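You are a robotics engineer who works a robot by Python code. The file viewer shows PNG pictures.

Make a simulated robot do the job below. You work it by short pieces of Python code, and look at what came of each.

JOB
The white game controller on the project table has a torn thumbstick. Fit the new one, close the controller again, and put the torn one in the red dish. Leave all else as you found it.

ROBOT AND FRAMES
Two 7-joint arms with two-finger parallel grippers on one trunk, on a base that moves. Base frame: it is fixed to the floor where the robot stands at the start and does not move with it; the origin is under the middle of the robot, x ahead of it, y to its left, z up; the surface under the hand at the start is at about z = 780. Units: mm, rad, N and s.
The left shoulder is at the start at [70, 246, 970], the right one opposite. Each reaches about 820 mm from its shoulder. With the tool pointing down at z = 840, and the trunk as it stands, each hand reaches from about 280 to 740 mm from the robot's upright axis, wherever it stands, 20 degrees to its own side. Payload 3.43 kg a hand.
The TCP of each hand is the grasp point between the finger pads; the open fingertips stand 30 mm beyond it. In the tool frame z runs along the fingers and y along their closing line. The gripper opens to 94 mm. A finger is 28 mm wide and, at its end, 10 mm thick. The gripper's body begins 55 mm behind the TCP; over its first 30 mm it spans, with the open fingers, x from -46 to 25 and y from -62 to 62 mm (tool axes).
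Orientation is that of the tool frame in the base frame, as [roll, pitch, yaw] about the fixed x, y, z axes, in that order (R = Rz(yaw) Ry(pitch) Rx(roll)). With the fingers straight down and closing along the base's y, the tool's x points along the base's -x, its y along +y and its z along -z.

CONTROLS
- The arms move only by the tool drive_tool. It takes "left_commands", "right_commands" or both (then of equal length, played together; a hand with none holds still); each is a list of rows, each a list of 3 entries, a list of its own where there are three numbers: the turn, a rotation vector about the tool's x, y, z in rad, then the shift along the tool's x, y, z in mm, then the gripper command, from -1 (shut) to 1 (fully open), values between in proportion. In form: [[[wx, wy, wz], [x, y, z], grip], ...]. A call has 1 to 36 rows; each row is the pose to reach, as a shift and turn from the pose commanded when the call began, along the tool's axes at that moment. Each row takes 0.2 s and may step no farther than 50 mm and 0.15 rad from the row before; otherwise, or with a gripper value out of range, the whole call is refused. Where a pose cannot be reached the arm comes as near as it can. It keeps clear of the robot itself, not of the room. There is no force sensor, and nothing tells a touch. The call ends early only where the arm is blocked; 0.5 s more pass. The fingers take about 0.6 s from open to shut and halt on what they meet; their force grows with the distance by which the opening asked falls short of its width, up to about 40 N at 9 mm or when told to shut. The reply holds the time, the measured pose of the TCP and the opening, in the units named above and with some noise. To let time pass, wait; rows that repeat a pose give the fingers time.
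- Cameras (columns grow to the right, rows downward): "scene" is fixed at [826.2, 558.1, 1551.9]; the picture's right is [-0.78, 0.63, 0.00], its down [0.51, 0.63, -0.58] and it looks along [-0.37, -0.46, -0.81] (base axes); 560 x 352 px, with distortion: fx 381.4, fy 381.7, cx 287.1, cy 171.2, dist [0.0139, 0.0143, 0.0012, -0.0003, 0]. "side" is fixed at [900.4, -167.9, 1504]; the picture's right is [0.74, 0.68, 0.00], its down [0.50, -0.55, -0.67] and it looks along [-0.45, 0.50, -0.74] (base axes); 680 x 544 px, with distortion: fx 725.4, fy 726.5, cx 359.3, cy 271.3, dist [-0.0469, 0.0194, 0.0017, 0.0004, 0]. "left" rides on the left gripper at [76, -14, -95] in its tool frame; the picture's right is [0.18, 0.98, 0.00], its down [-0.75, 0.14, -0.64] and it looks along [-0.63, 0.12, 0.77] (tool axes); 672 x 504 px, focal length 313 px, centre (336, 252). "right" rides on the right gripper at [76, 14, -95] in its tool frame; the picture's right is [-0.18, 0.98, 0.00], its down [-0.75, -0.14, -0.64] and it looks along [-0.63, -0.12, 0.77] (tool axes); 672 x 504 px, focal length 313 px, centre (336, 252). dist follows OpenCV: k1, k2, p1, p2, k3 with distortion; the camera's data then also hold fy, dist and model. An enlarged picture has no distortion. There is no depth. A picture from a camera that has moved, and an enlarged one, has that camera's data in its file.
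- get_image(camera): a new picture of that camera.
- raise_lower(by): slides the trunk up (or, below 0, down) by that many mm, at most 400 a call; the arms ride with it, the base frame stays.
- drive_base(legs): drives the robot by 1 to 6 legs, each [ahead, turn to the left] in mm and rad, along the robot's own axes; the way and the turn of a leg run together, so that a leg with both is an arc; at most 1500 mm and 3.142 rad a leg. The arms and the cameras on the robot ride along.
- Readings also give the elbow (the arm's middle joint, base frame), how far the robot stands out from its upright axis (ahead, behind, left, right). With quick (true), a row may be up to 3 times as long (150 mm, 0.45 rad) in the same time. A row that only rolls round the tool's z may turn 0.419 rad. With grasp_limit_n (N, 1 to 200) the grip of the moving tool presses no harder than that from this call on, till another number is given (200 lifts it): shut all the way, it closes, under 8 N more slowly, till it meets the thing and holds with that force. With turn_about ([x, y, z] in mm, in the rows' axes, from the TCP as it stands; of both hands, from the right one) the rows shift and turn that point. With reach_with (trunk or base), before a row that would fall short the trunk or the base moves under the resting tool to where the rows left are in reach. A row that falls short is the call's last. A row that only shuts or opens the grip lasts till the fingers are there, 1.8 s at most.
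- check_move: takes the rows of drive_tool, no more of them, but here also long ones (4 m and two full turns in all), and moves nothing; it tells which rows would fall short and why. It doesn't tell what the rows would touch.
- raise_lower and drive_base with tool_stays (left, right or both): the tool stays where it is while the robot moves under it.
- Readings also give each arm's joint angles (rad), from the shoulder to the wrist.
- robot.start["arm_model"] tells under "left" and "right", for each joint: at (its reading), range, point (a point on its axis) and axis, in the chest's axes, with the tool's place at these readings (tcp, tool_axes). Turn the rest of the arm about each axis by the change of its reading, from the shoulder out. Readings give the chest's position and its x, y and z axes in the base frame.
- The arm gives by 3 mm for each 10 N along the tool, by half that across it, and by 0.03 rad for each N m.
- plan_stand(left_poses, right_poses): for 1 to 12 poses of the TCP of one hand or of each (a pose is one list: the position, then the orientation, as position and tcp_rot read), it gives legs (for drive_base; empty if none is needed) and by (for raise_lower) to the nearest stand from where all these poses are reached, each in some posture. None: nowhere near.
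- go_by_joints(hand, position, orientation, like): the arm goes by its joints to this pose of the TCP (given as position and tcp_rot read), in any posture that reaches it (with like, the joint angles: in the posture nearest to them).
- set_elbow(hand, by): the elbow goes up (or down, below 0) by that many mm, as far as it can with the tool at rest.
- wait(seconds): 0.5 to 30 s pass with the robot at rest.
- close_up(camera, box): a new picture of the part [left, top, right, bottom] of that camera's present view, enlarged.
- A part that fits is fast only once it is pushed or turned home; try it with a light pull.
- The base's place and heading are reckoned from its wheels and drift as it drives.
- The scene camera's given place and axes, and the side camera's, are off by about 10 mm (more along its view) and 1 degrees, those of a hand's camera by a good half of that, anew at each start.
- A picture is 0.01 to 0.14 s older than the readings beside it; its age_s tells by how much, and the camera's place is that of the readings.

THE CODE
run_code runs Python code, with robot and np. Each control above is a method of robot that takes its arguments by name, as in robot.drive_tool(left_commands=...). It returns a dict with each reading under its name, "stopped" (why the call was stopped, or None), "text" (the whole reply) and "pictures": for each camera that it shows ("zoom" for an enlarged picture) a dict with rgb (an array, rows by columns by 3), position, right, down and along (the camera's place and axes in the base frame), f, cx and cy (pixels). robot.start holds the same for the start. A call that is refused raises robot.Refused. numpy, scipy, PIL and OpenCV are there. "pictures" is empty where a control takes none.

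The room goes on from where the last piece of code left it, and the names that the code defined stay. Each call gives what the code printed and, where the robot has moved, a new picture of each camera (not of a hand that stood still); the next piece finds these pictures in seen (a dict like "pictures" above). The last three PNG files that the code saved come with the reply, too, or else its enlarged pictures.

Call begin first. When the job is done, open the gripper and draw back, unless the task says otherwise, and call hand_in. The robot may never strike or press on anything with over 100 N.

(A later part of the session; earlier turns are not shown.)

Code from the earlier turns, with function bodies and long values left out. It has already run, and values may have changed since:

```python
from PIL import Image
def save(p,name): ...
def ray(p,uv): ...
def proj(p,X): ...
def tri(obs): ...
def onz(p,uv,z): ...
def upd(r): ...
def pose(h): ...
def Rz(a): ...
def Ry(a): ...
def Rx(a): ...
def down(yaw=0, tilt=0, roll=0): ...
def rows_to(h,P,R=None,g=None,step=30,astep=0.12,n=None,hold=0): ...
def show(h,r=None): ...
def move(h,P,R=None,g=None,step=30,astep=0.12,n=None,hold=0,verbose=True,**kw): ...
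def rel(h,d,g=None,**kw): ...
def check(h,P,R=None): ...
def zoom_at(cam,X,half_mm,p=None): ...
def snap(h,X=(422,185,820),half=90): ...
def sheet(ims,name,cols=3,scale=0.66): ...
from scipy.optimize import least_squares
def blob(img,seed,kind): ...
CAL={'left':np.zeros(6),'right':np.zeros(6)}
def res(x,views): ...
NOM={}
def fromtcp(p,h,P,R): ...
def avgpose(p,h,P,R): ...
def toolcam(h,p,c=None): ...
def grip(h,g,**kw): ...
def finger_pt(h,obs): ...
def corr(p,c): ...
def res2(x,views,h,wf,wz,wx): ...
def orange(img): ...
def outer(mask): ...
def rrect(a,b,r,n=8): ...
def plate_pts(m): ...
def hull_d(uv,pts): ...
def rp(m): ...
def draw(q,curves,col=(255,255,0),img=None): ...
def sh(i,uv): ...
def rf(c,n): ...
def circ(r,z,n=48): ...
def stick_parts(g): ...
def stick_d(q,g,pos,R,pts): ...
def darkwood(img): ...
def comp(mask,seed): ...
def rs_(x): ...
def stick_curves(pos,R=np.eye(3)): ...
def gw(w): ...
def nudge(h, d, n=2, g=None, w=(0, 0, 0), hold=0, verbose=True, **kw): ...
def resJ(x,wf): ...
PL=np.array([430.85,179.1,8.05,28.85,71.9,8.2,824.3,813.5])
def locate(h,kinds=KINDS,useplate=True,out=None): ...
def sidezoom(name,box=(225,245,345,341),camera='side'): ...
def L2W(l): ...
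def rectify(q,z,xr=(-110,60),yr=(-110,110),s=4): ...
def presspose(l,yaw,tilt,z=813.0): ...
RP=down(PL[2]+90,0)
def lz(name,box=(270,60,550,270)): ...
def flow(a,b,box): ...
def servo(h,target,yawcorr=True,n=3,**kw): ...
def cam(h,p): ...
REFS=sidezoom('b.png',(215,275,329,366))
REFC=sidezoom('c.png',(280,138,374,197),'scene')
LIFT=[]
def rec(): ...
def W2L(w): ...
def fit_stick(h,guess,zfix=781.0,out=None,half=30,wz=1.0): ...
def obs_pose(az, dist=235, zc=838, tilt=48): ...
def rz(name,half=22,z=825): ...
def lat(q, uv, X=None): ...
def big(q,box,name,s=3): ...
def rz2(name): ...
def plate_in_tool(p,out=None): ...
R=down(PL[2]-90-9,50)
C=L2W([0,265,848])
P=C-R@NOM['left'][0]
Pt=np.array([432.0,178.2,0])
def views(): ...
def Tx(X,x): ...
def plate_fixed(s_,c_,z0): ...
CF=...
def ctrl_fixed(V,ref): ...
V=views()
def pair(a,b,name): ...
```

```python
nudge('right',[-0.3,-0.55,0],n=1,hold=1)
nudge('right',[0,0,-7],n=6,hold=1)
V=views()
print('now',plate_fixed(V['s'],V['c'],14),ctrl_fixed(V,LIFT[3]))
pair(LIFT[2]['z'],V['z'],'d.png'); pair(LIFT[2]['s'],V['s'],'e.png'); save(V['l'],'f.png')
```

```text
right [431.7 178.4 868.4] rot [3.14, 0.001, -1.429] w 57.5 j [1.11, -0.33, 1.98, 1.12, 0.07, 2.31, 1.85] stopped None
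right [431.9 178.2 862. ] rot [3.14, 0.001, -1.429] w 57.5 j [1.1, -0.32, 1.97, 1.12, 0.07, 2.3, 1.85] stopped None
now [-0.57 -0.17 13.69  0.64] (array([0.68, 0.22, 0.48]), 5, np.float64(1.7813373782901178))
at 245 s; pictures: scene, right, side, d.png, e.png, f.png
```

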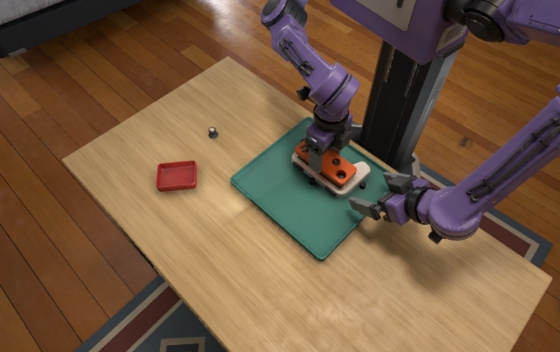

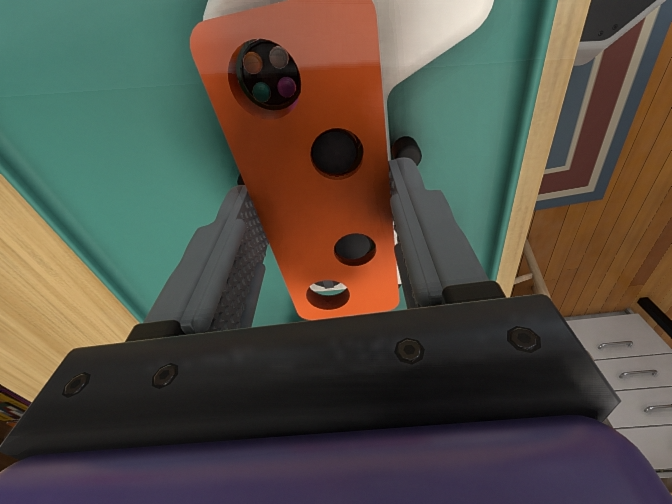

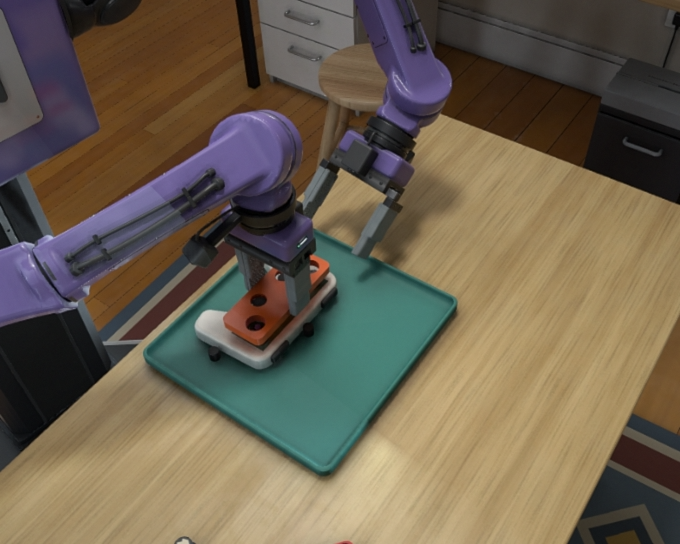

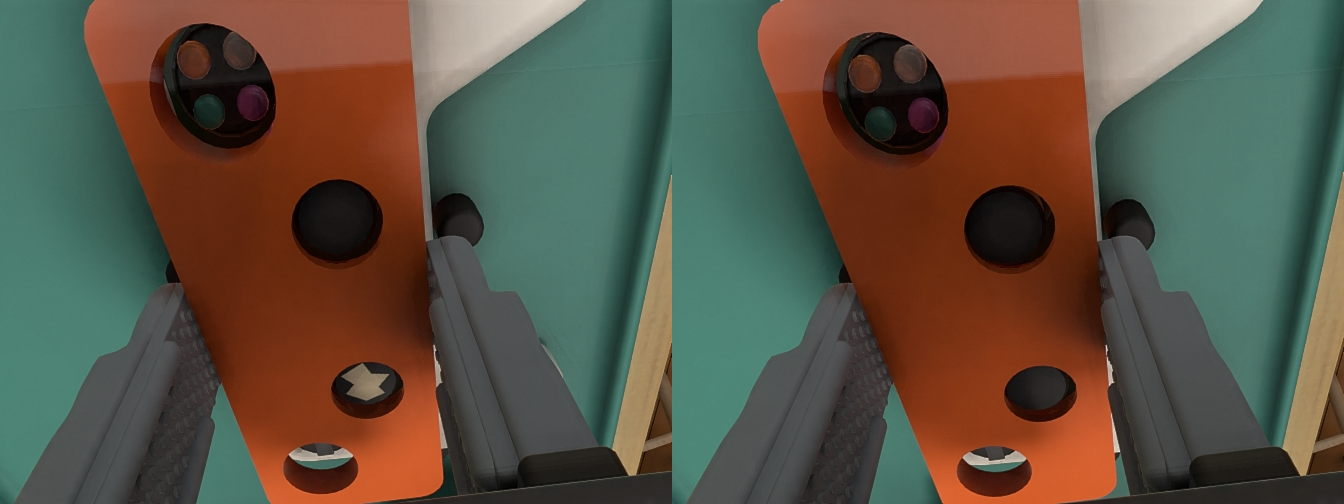

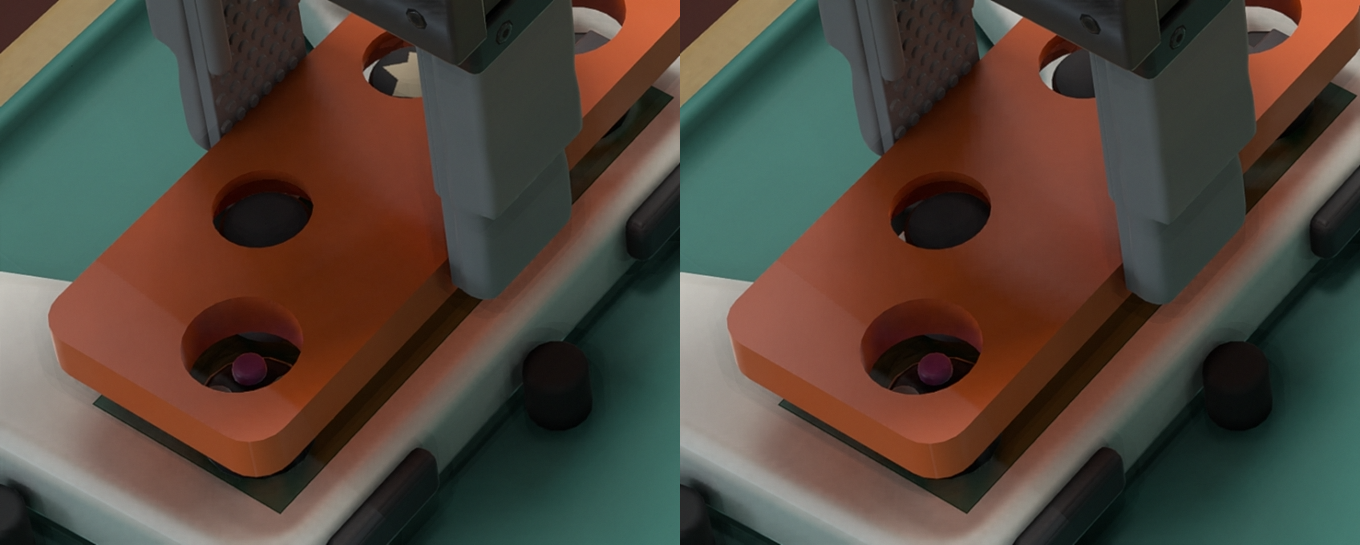

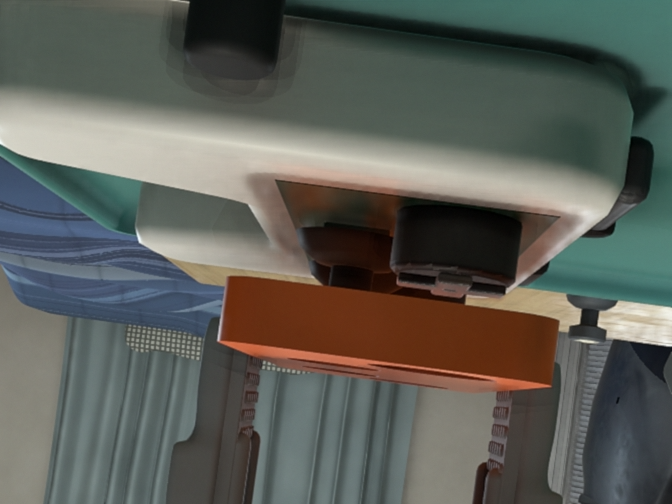

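```python
def relerr(V,ref):
    a,b=ref['z'],V['z']
    hole=flow(a,b,(140,10,180,120))[0]; 
    out={}
    for nm,box in [('buttons',(190,88,272,132)),('shell',(415,60,500,140))]:
        out[nm]=flow(a,b,box)
    print('hole',hole,out)
    print('side: plate',flow(ref['s'],V['s'],(45,290,110,372)),'hole',flow(ref['s'],V['s'],(205,160,320,205)),'ctrl',flow(ref['s'],V['s'],(328,450,445,540)))
relerr(V,LIFT[2])
nudge('right',[0.6,1.0,0],n=2,hold=2)
V=views(); relerr(V,LIFT[2])
pair(LIFT[2]['z'],V['z'],'d.png'); pair(LIFT[2]['s'],V['s'],'e.png'); pair(LIFT[2]['c'],V['c'],'f.png')
```

```text
hole [0.75 8.68] {'buttons': (array([-1.44, 12.02]), 0.88), 'shell': (array([-2.17,  9.77]), 0.98)}
side: plate (array([-1.27,  2.73]), 0.97) hole (array([-2.21,  1.36]), 0.94) ctrl (array([ 5.88, -0.18]), 1.0)
right [433.2 178.7 861.6] rot [3.14, 0.001, -1.429] w 57.5 j [1.1, -0.33, 1.98, 1.11, 0.07, 2.29, 1.85] stopped None
hole [1.87 6.52] {'buttons': (array([1.59, 5.01]), 0.95), 'shell': (array([0.64, 4.55]), 0.99)}
side: plate (array([8.36, 2.22]), 0.97) hole (array([6.3 , 0.64]), 0.95) ctrl (array([ 5.95, -0.11]), 1.0)
at 246 s; pictures: scene, side, d.png, e.png, f.png
```

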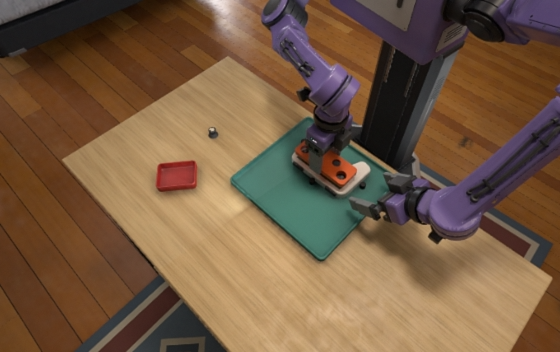

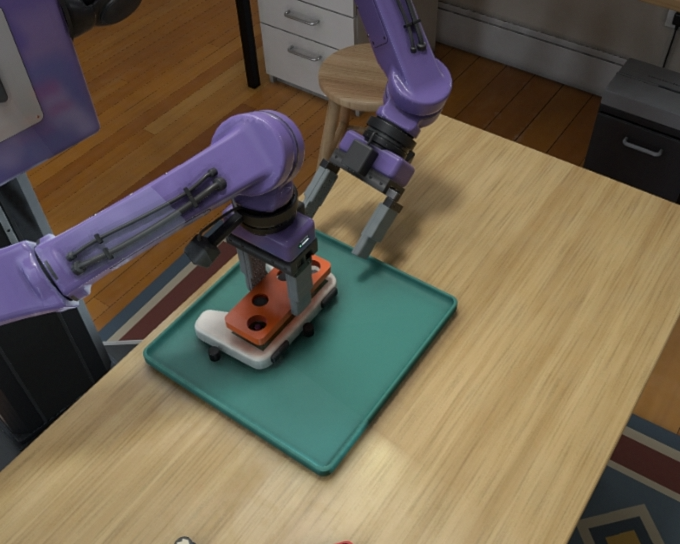

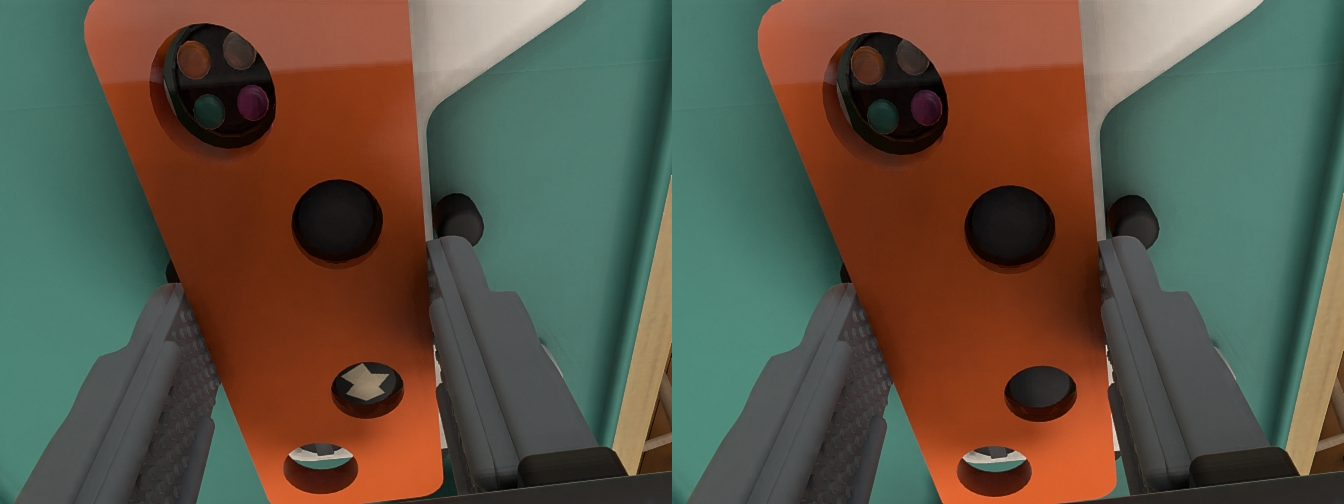

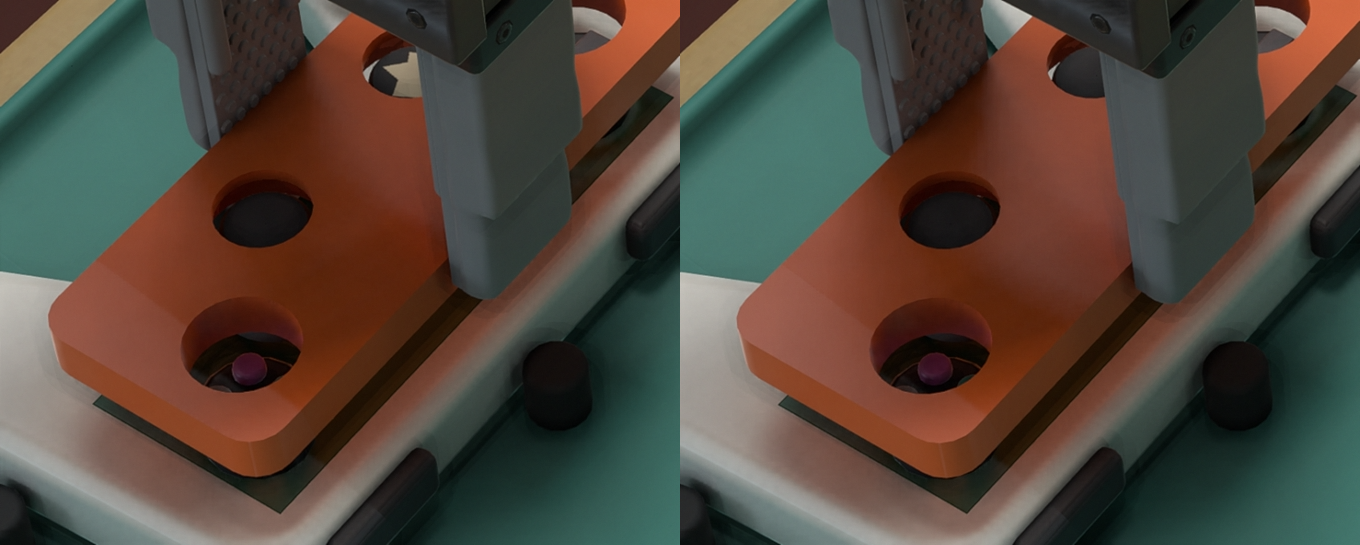

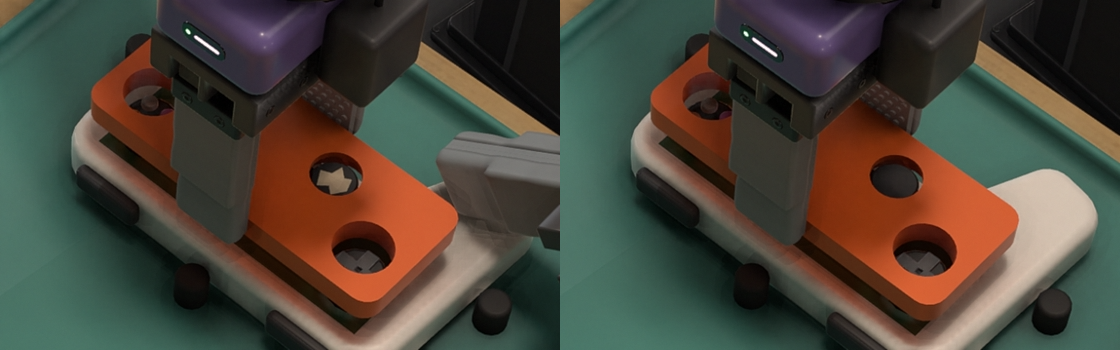

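```python
nudge('right',[0,0,-5.5],n=6,hold=1)
V=views(); relerr(V,LIFT[1])
nudge('right',[0,0,-5.5],n=6,hold=1)
V=views(); relerr(V,LIFT[0])
pair(LIFT[0]['z'],V['z'],'d.png'); pair(LIFT[0]['s'],V['s'],'e.png'); save(V['l'],'f.png')
```

```text
right [431.5 179.5 857.5] rot [3.14, 0.001, -1.429] w 57.5 j [1.09, -0.33, 1.97, 1.1, 0.07, 2.28, 1.86] stopped None
hole [1.26 8.16] {'buttons': (array([1.16, 3.26]), 0.96), 'shell': (array([0.11, 2.15]), 0.99)}
side: plate (array([ 7.1 , -2.55]), 0.99) hole (array([ 0.99, -0.7 ]), 0.86) ctrl (array([ 5.88, -0.18]), 1.0)
right [432.6 178.6 852.2] rot [3.14, 0.001, -1.429] w 57.5 j [1.08, -0.33, 1.97, 1.1, 0.06, 2.26, 1.86] stopped None
hole [4.81 1.61] {'buttons': (array([ 2.91, -0.65]), 0.9), 'shell': (array([ 0.66, -1.28]), 0.99)}
side: plate (array([ 4.86, -2.96]), 0.98) hole (array([ 3.61, -3.8 ]), 0.93) ctrl (array([ 5.88, -0.18]), 1.0)
at 249 s; pictures: scene, right, side, d.png, e.png, f.png
```

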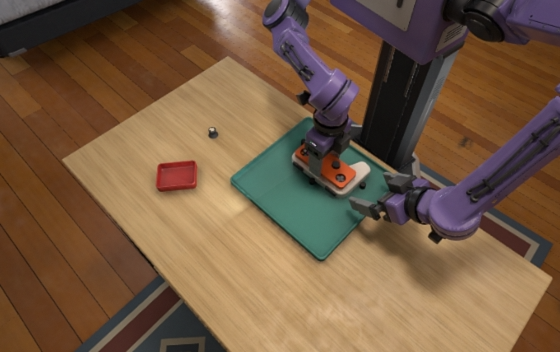

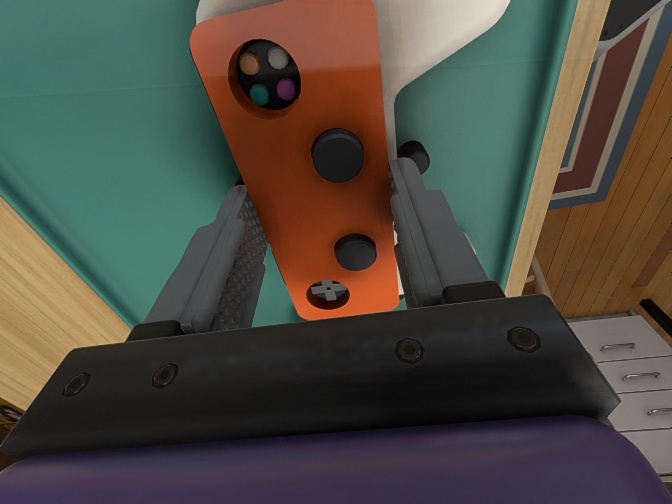

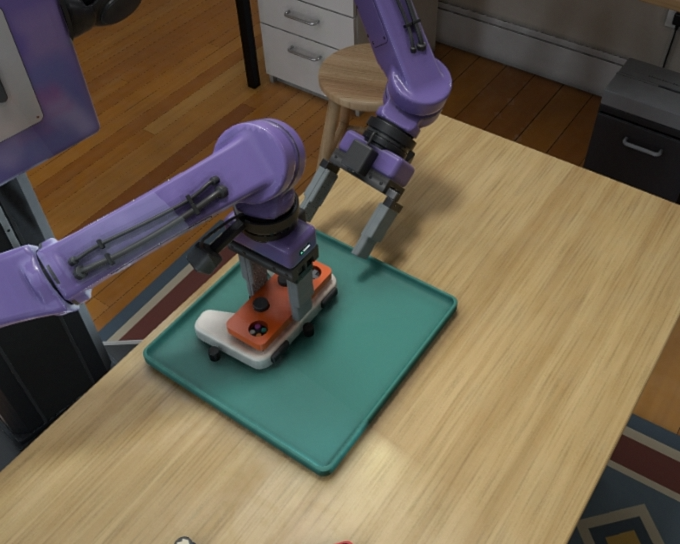

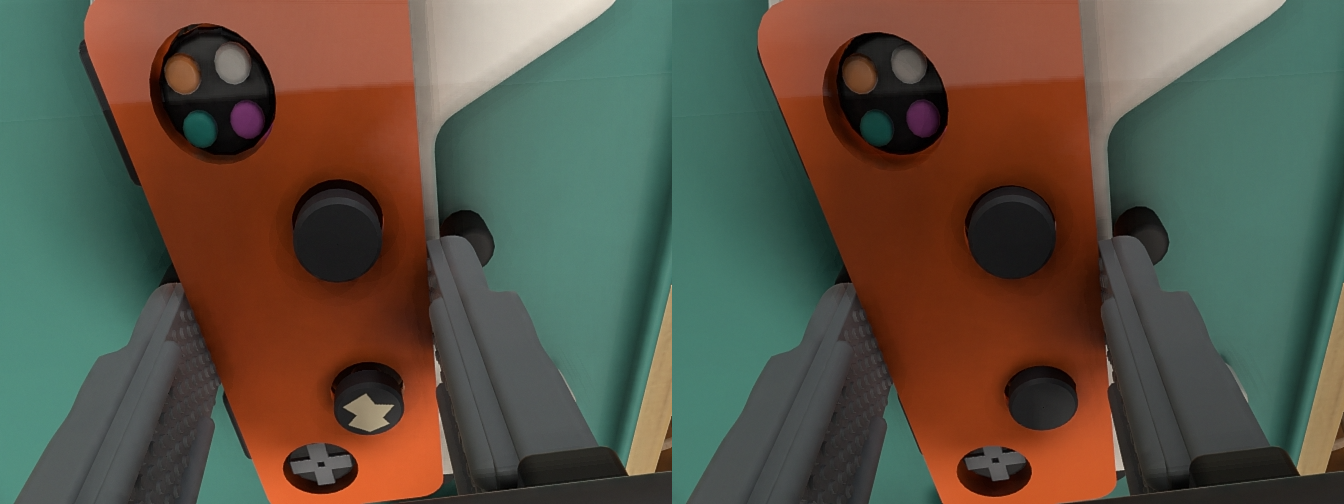

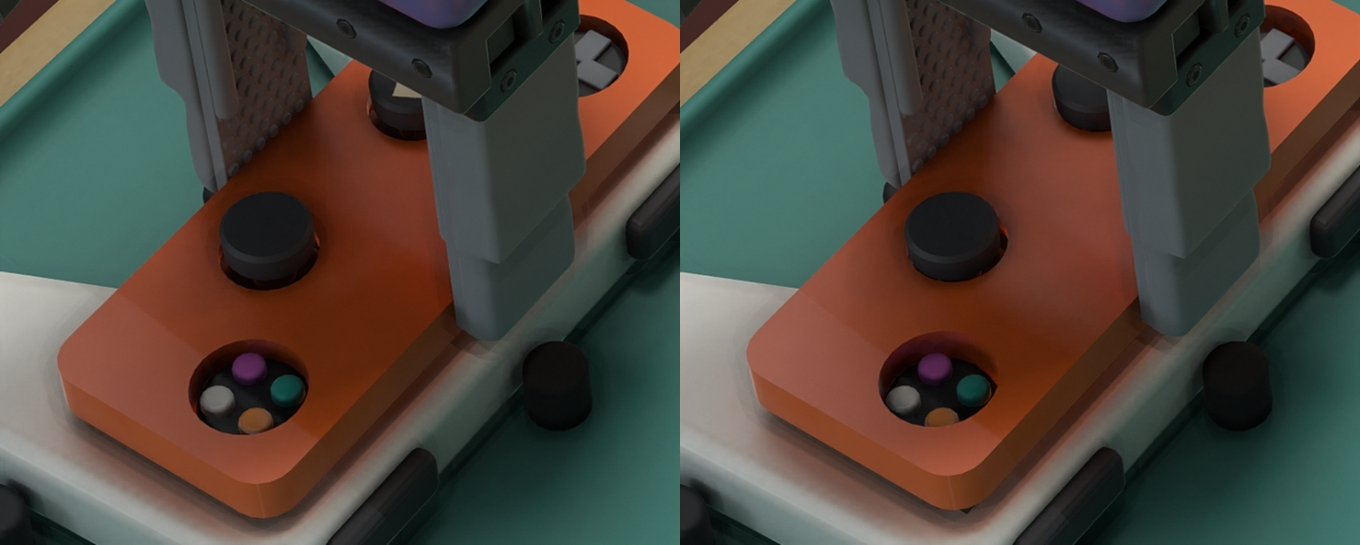

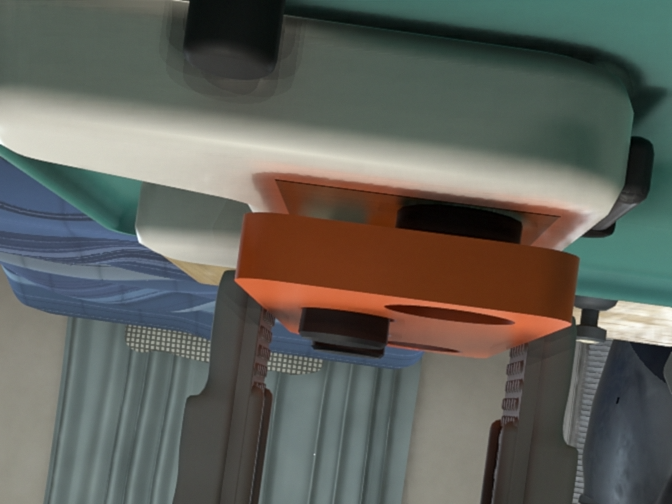

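```python
nudge('right',[0,-0.4,-4],n=6,hold=1)
V=views(); save(V['l'],'d.png')
nudge('right',[0,0,-4],n=6,hold=1)
V=views(); save(V['l'],'e.png')
s_=sidezoom('x.png',(215,275,329,366)); pair(REFS,s_,'f.png')
```

```text
right [433.3 178.3 847.7] rot [3.14, 0.001, -1.429] w 57.5 j [1.07, -0.33, 1.97, 1.1, 0.06, 2.26, 1.86] stopped None
right [433.4 179.6 845.1] rot [3.14, 0.001, -1.429] w 57.5 j [1.06, -0.33, 1.97, 1.1, 0.06, 2.25, 1.86] stopped None
at 252 s; pictures: scene, right, side, e.png, x.png, f.png
```

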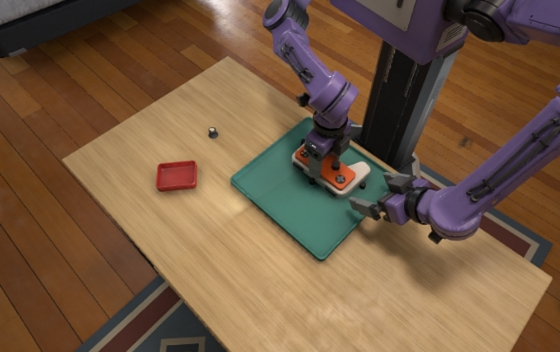

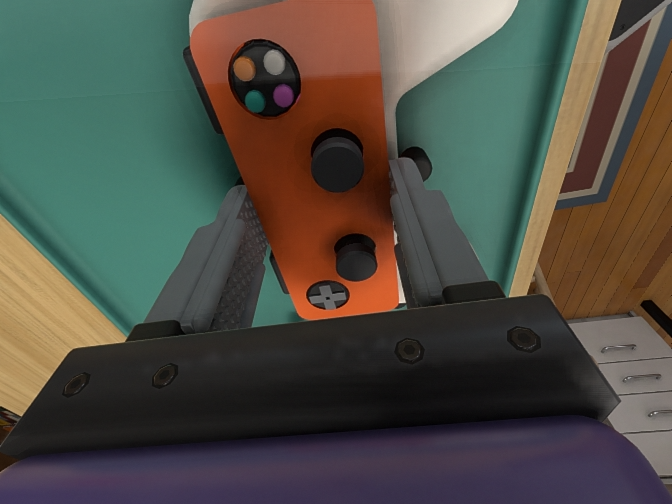

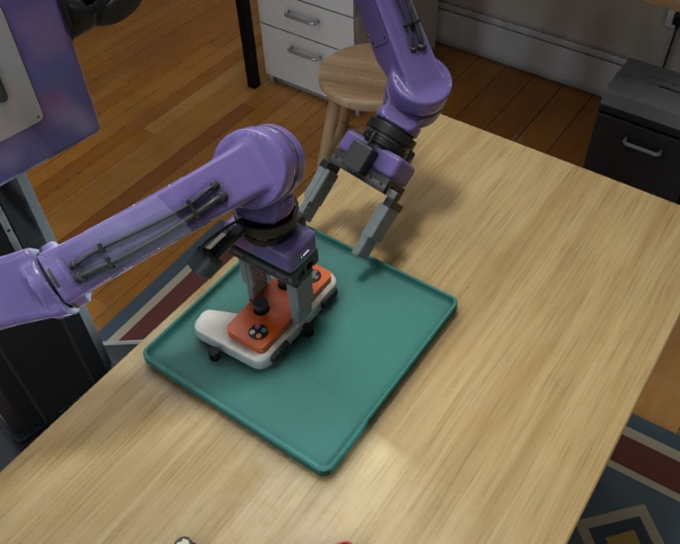

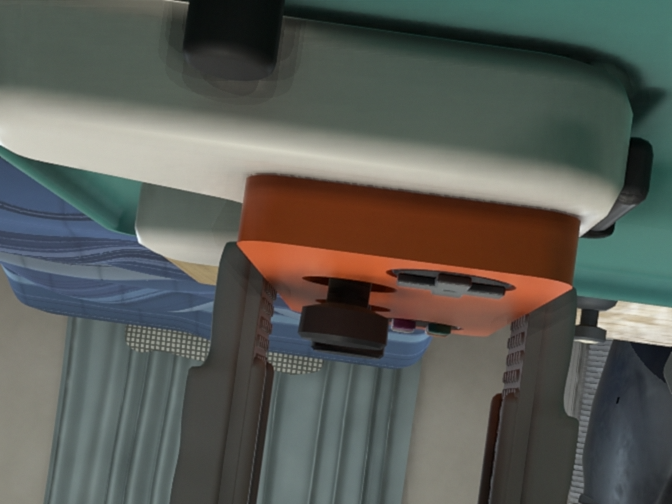

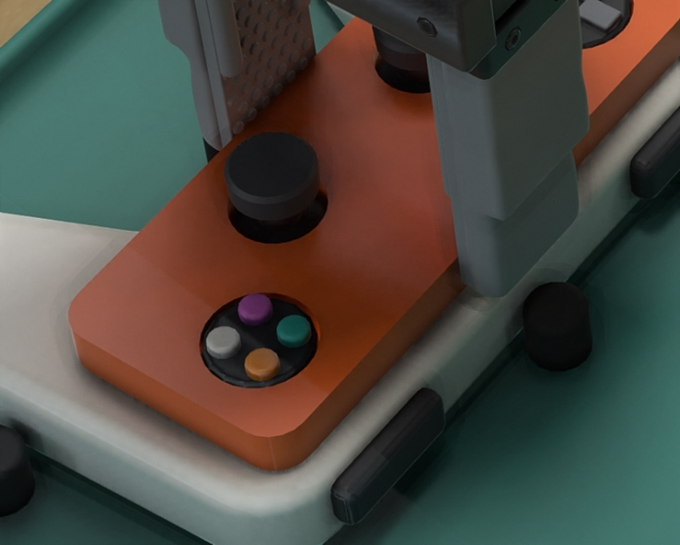

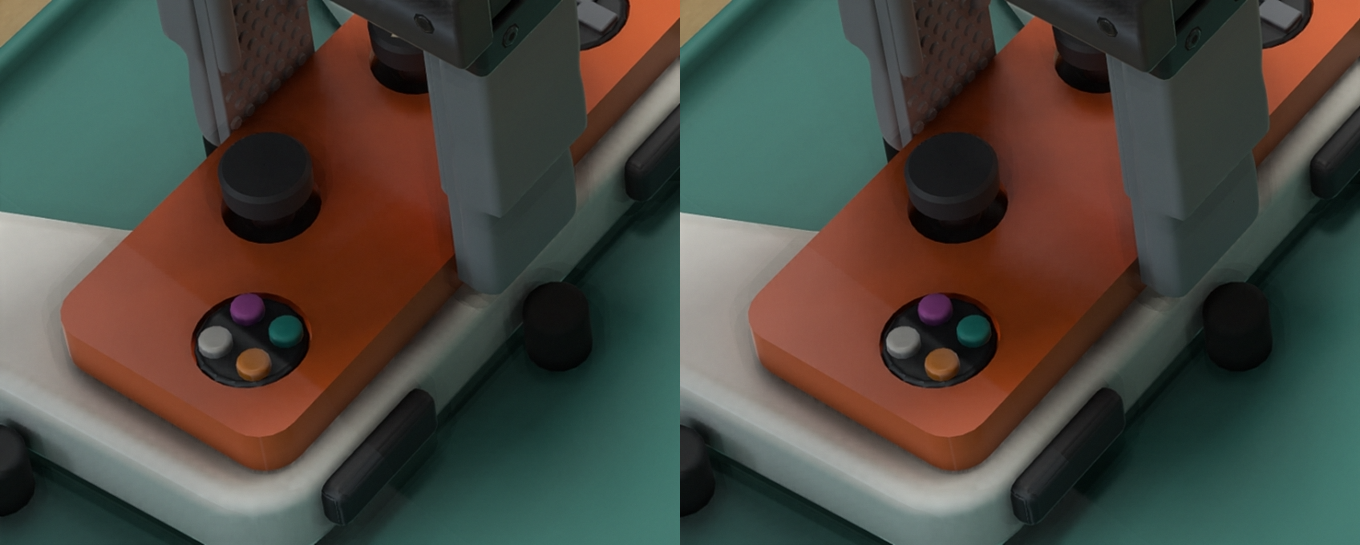

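```python
l0=lz('a.png',(236,140,436,290))
nudge('right',[0,0,-5.5],n=6,hold=2)
l1=lz('a.png',(236,140,436,290)); print('pressed: plate',flow(l0,l1,(230,185,400,310)),'shell',flow(l0,l1,(560,60,660,240)))
nudge('right',[0,0,6.5],n=5,hold=1)
nudge('right',[0,0,3.5],n=5,hold=1)
l1=lz('b.png',(236,140,436,290)); print('pulled: plate',flow(l0,l1,(230,185,400,310)),'shell',flow(l0,l1,(560,60,660,240)))
sidezoom('c.png',(215,275,329,366))
```

```text
right [433.3 179.6 845. ] rot [3.14, 0.001, -1.429] w 57.5 j [1.06, -0.33, 1.97, 1.09, 0.06, 2.25, 1.86] stopped None
pressed: plate (array([ 4.61, -2.71]), 0.99) shell (array([ 6.83, -3.72]), 0.99)
right [433.3 179.7 845.1] rot [3.14, 0.001, -1.429] w 57.5 j [1.06, -0.33, 1.97, 1.1, 0.06, 2.25, 1.86] stopped None
right [433.1 178.6 847.2] rot [3.14, 0.001, -1.429] w 57.5 j [1.07, -0.33, 1.97, 1.1, 0.06, 2.25, 1.86] stopped None
pulled: plate (array([-0.  ,  6.01]), 0.98) shell (array([-0.58,  6.34]), 0.97)
at 257 s; pictures: scene, side, a.png, b.png, c.png
```

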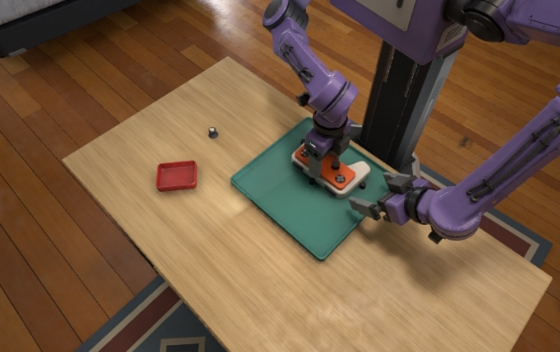

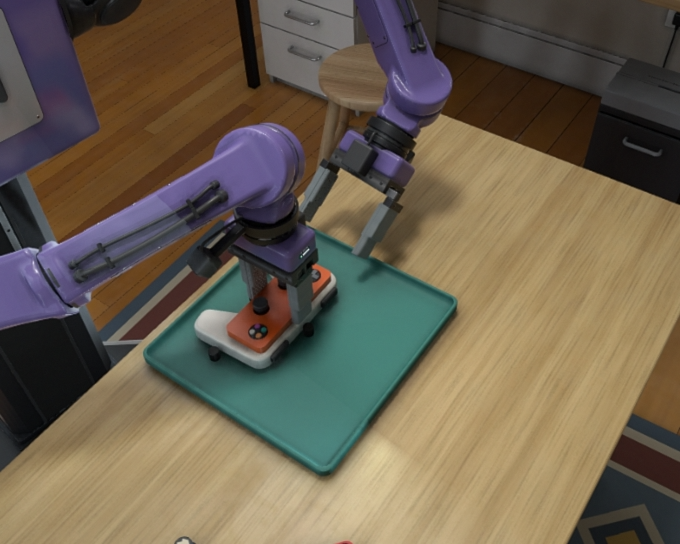

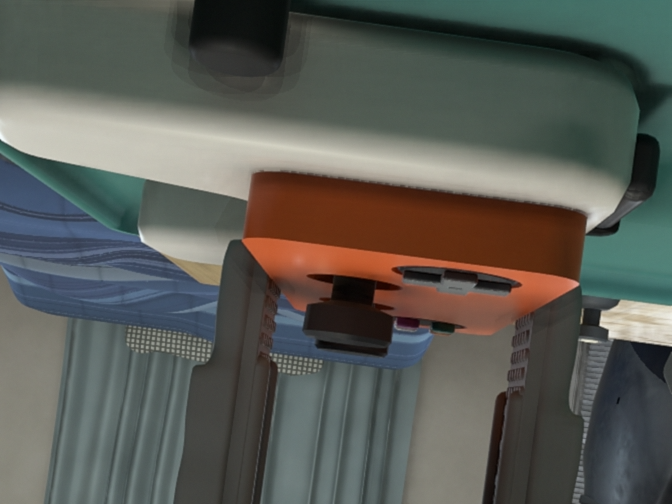

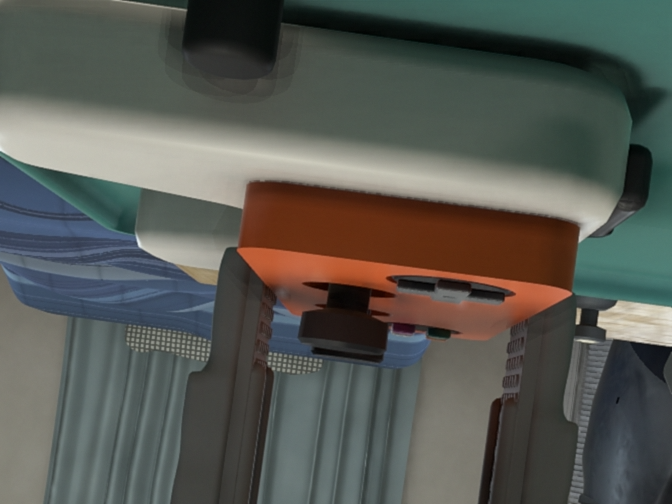

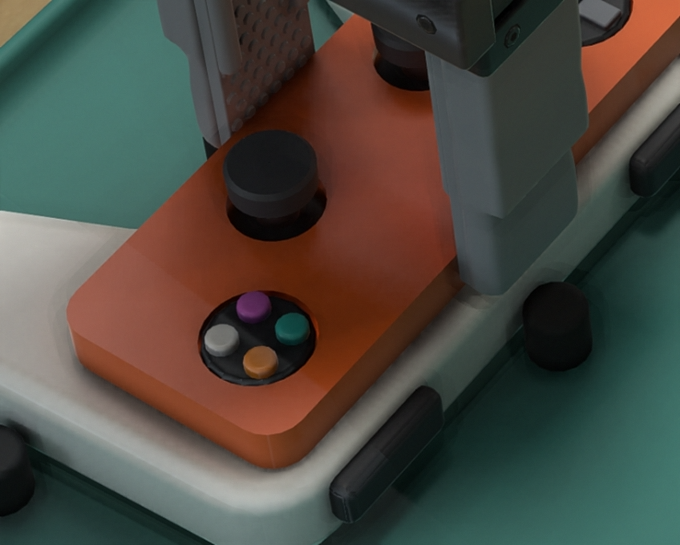

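```python
nudge('right',[0,0,-8.5],n=7,hold=1)
nudge('right',[0,0,4.7],n=4,hold=1)
grip('right',gw(63)); grip('right',gw(76))
nudge('right',[0,0,55],n=5)
lz('a.png',(236,140,436,290))
nudge('left',[0,40,90],n=4)
if 'every' in check('left',[455,400,990],down(-20,0)): move('left',[455,400,990],down(-20,0))
TP=np.array([575.3,-89.5,0])
if 'every' in check('right',TP+[0,0,895],down(0,0)): move('right',TP+[0,0,895],down(0,0),g=gw(45))
sidezoom('b.png',(205,250,345,362))
save(robot.close_up(camera='scene',box=[140,115,240,200])['pictures']['zoom'],'c.png')
```

```text
right [433.9 178.2 845. ] rot [3.14, 0.001, -1.429] w 57.5 j [1.06, -0.33, 1.97, 1.09, 0.06, 2.25, 1.86] stopped None
right [433.9 178.2 845.1] rot [3.14, 0.001, -1.429] w 57.5 j [1.07, -0.33, 1.97, 1.09, 0.06, 2.25, 1.86] stopped None
right [432.3 177.6 842.1] rot [3.139, 0.0, -1.435] w 62.6 j [1.06, -0.33, 1.97, 1.1, 0.06, 2.25, 1.87] stopped None
right [432.4 178.1 842. ] rot [3.139, 0.0, -1.435] w 75.5 j [1.06, -0.33, 1.97, 1.1, 0.06, 2.25, 1.87] stopped None
right [433.2 178.4 899.3] rot [3.139, 0.0, -1.435] w 75.5 j [1.18, -0.33, 1.98, 1.12, 0.11, 2.36, 1.84] stopped None
left [406.8 358.7 935.8] rot [3.137, 0.871, 1.551] w 93.3 j [2.83, 0.82, -0.36, 1.83, 0.53, -1.37, -1.84] stopped None
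left [455 400 990] every row is in reach
left [454.3 400.  988. ] rot [-3.137, -0.003, 2.796] w 93.3 j [2.69, -0.09, -0.51, 1.85, 0.67, -1.13, -0.69] stopped None
right [575. -90. 895.] every row is in reach
right [575.  -89.9 895.7] rot [3.14, 0.001, -3.141] w 44.8 j [1.04, 0.21, 2.35, 1.32, -0.21, 2.59, 2.82] stopped None
at 271 s; pictures: scene, right, left, side, a.png, b.png, c.png
```

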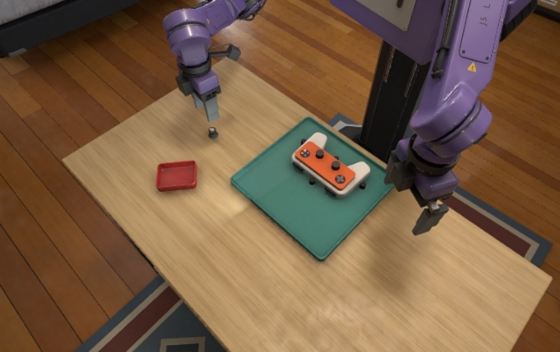

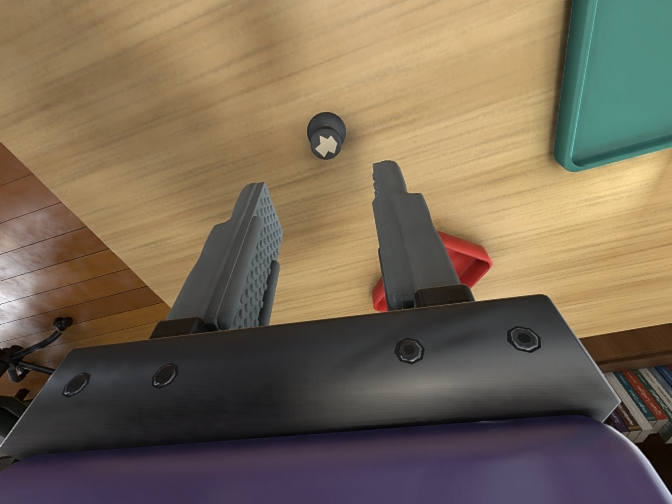

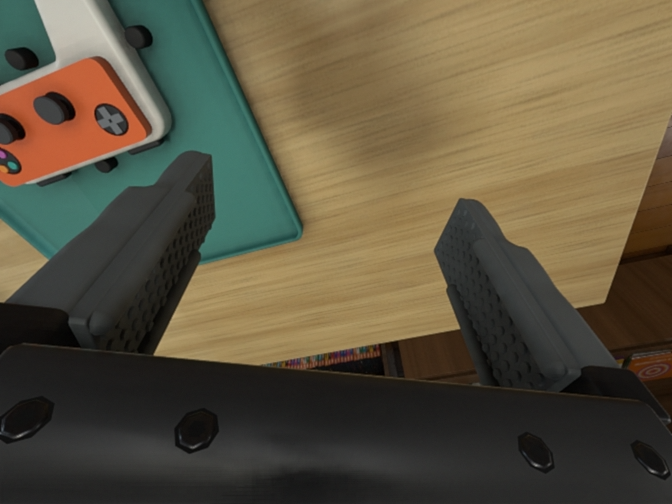

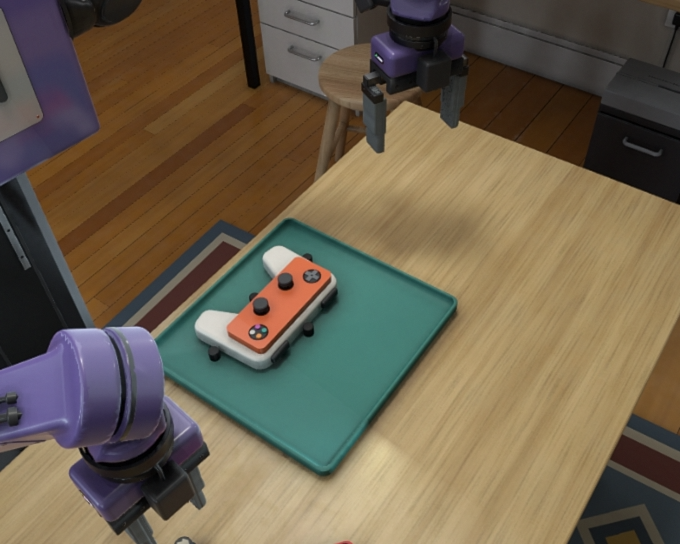

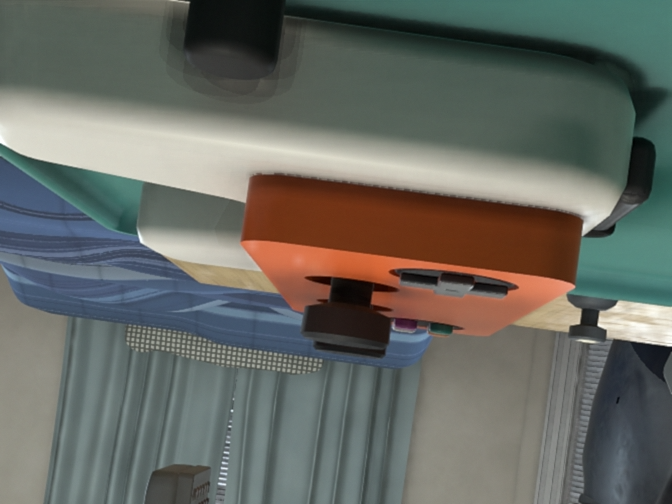

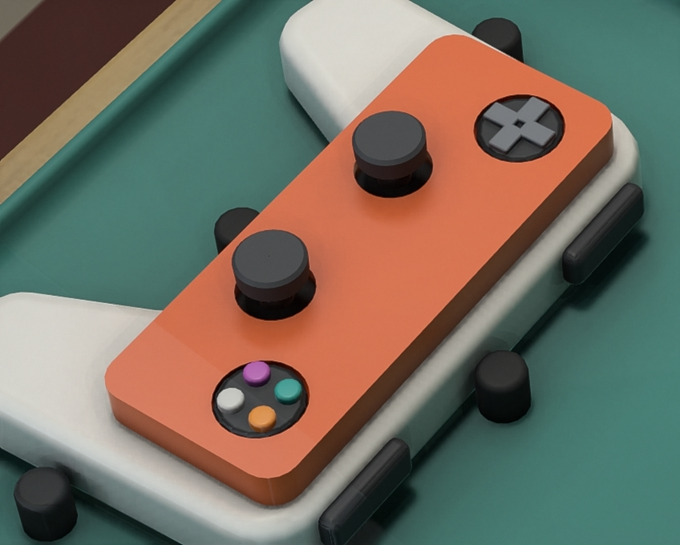

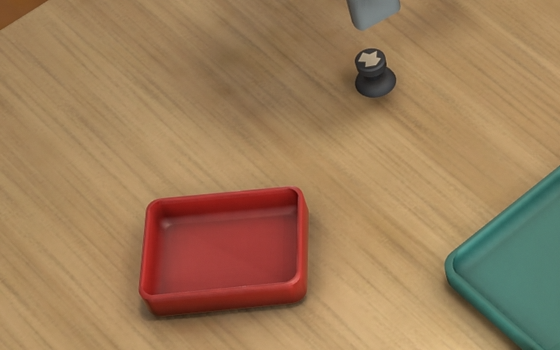

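```python
RD=down(25,25)
check('right',[660,-50,900],RD)
move('right',[660,-50,900],RD,g=1)
qd=cam('right',zoom_at('right',[700,-30,790],75)); save(qd,'a.png')
qc=corr(robot.close_up(camera='scene',box=[130,147,224,206])['pictures']['zoom'],CAL['scene']); save(qc,'b.png')
for t in [15,20,25]:
    R=down(25,t); check('right',np.array([700,-30,796])-R[:,2]*29.5,R)
```

```text
right [660 -50 900] every row is in reach
right [659.9 -49.5 899.9] rot [-3.137, 0.439, -2.701] w 93.6 j [0.99, 0.1, 2.48, 1.23, -0.04, 1.89, 2.72] stopped None
right [693. -33. 824.] every row is in reach
right [691. -34. 824.] every row is in reach
right [689. -35. 823.] every row is in reach
at 273 s; pictures: scene, right, side, a.png, b.png
```

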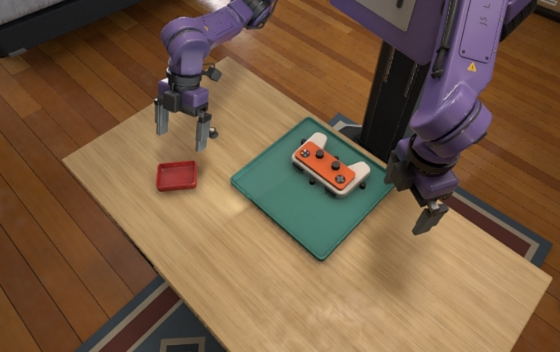

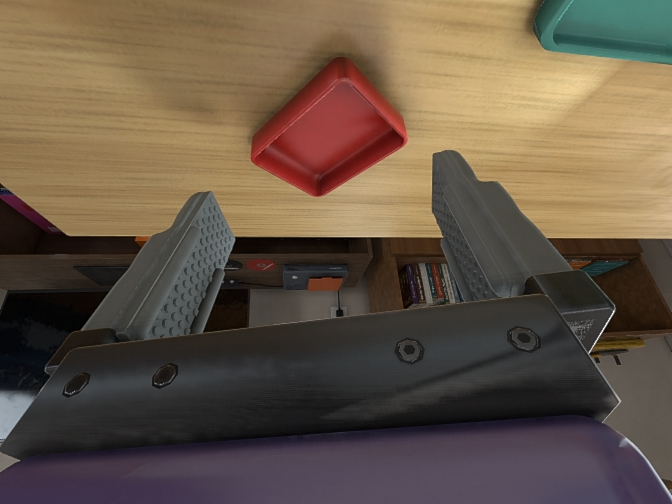

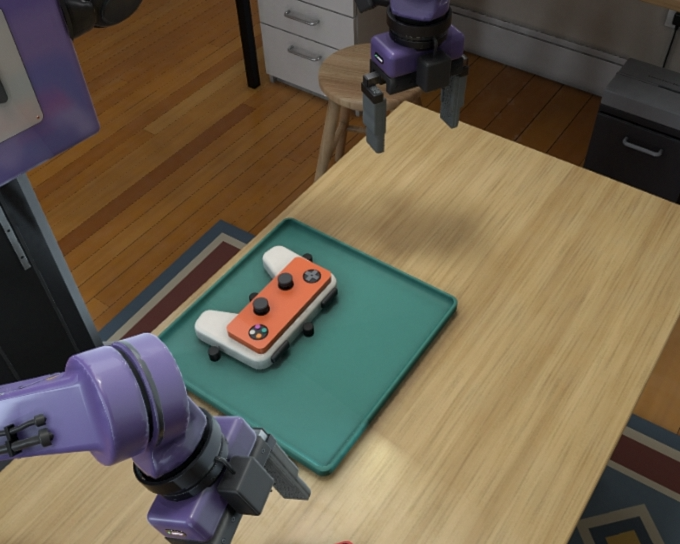

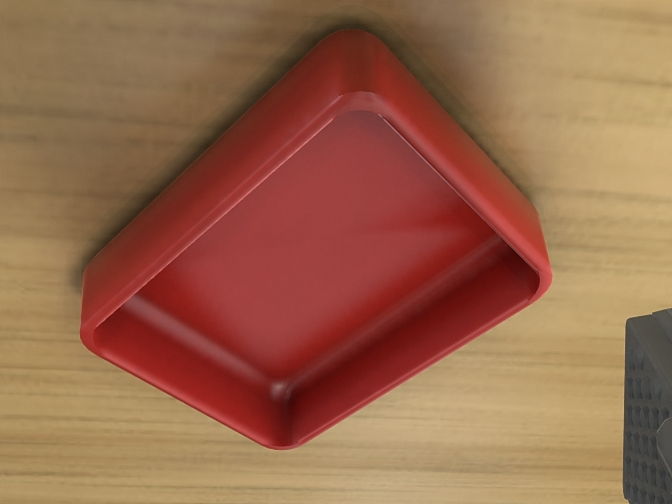

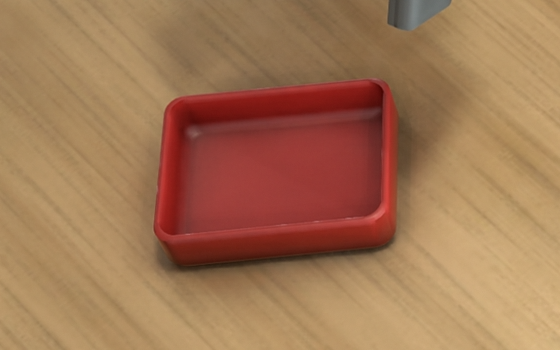

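```python
cs=[]
for a,b in [((358,100),(384,83)),((546,278),(382,218)),((282,447),(162,236)),((88,338),(174,102))]:
    X,e=tri([(qd,a),(qc,b)]); print(X,e); cs.append(onz(qd,a,801))
cs=np.array(cs); print(cs,cs.mean(0),np.linalg.norm(cs-np.roll(cs,1,0),axis=1))
print('bottom corner',onz(qd,(352,30),781.5),'floor far corner',[onz(qd,(280,388),z) for z in (783,785,787)])
DISH=cs.mean(0)
RD=down(25,15)
tip=np.array([575.3,-89.5,794.5]); Pg=tip-RD[:,2]*29.5
move('right',Pg+[0,0,70],RD,g=gw(45))
move('right',Pg+[0,0,25],RD,step=15,hold=1)
X=fit_stick('right',[575.3,-89.5,781.],zfix=781.5,out='a.png')
```

```text
[661.52 -31.01 800.25] [0.68 0.68]
[694.76  24.81 798.65] [0.76 0.76]
[766.45 -19.67 800.53] [0.93 0.93]
[732.95 -74.3  800.94] [0.24 0.24]
[[661.66 -31.59 801.  ]
 [693.44  22.96 801.  ]
 [766.93 -20.32 801.  ]
 [733.14 -74.46 801.  ]] [713.79 -25.85 801.  ] [83.35 63.13 85.28 63.83]
bottom corner [661.56 -31.04 781.5 ] floor far corner [array([763.87, -20.67, 783.  ]), array([761.46, -21.35, 785.  ]), array([759.05, -22.03, 787.  ])]
right [568.5 -93.1 894.1] rot [3.14, 0.258, -2.706] w 45.0 j [0.91, 0.35, 2.37, 1.61, -0.0, 2.24, 2.7] stopped None
right [569.5 -91.3 848.2] rot [3.14, 0.26, -2.706] w 45.0 j [0.81, 0.34, 2.39, 1.59, -0.02, 2.13, 2.73] stopped None
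stick [576.29 -88.29 779.4 ] med 0.06879008154663968 rel TCP [  6.79   3.01 -68.8 ]
at 276 s; pictures: scene, right, side, a.png
```

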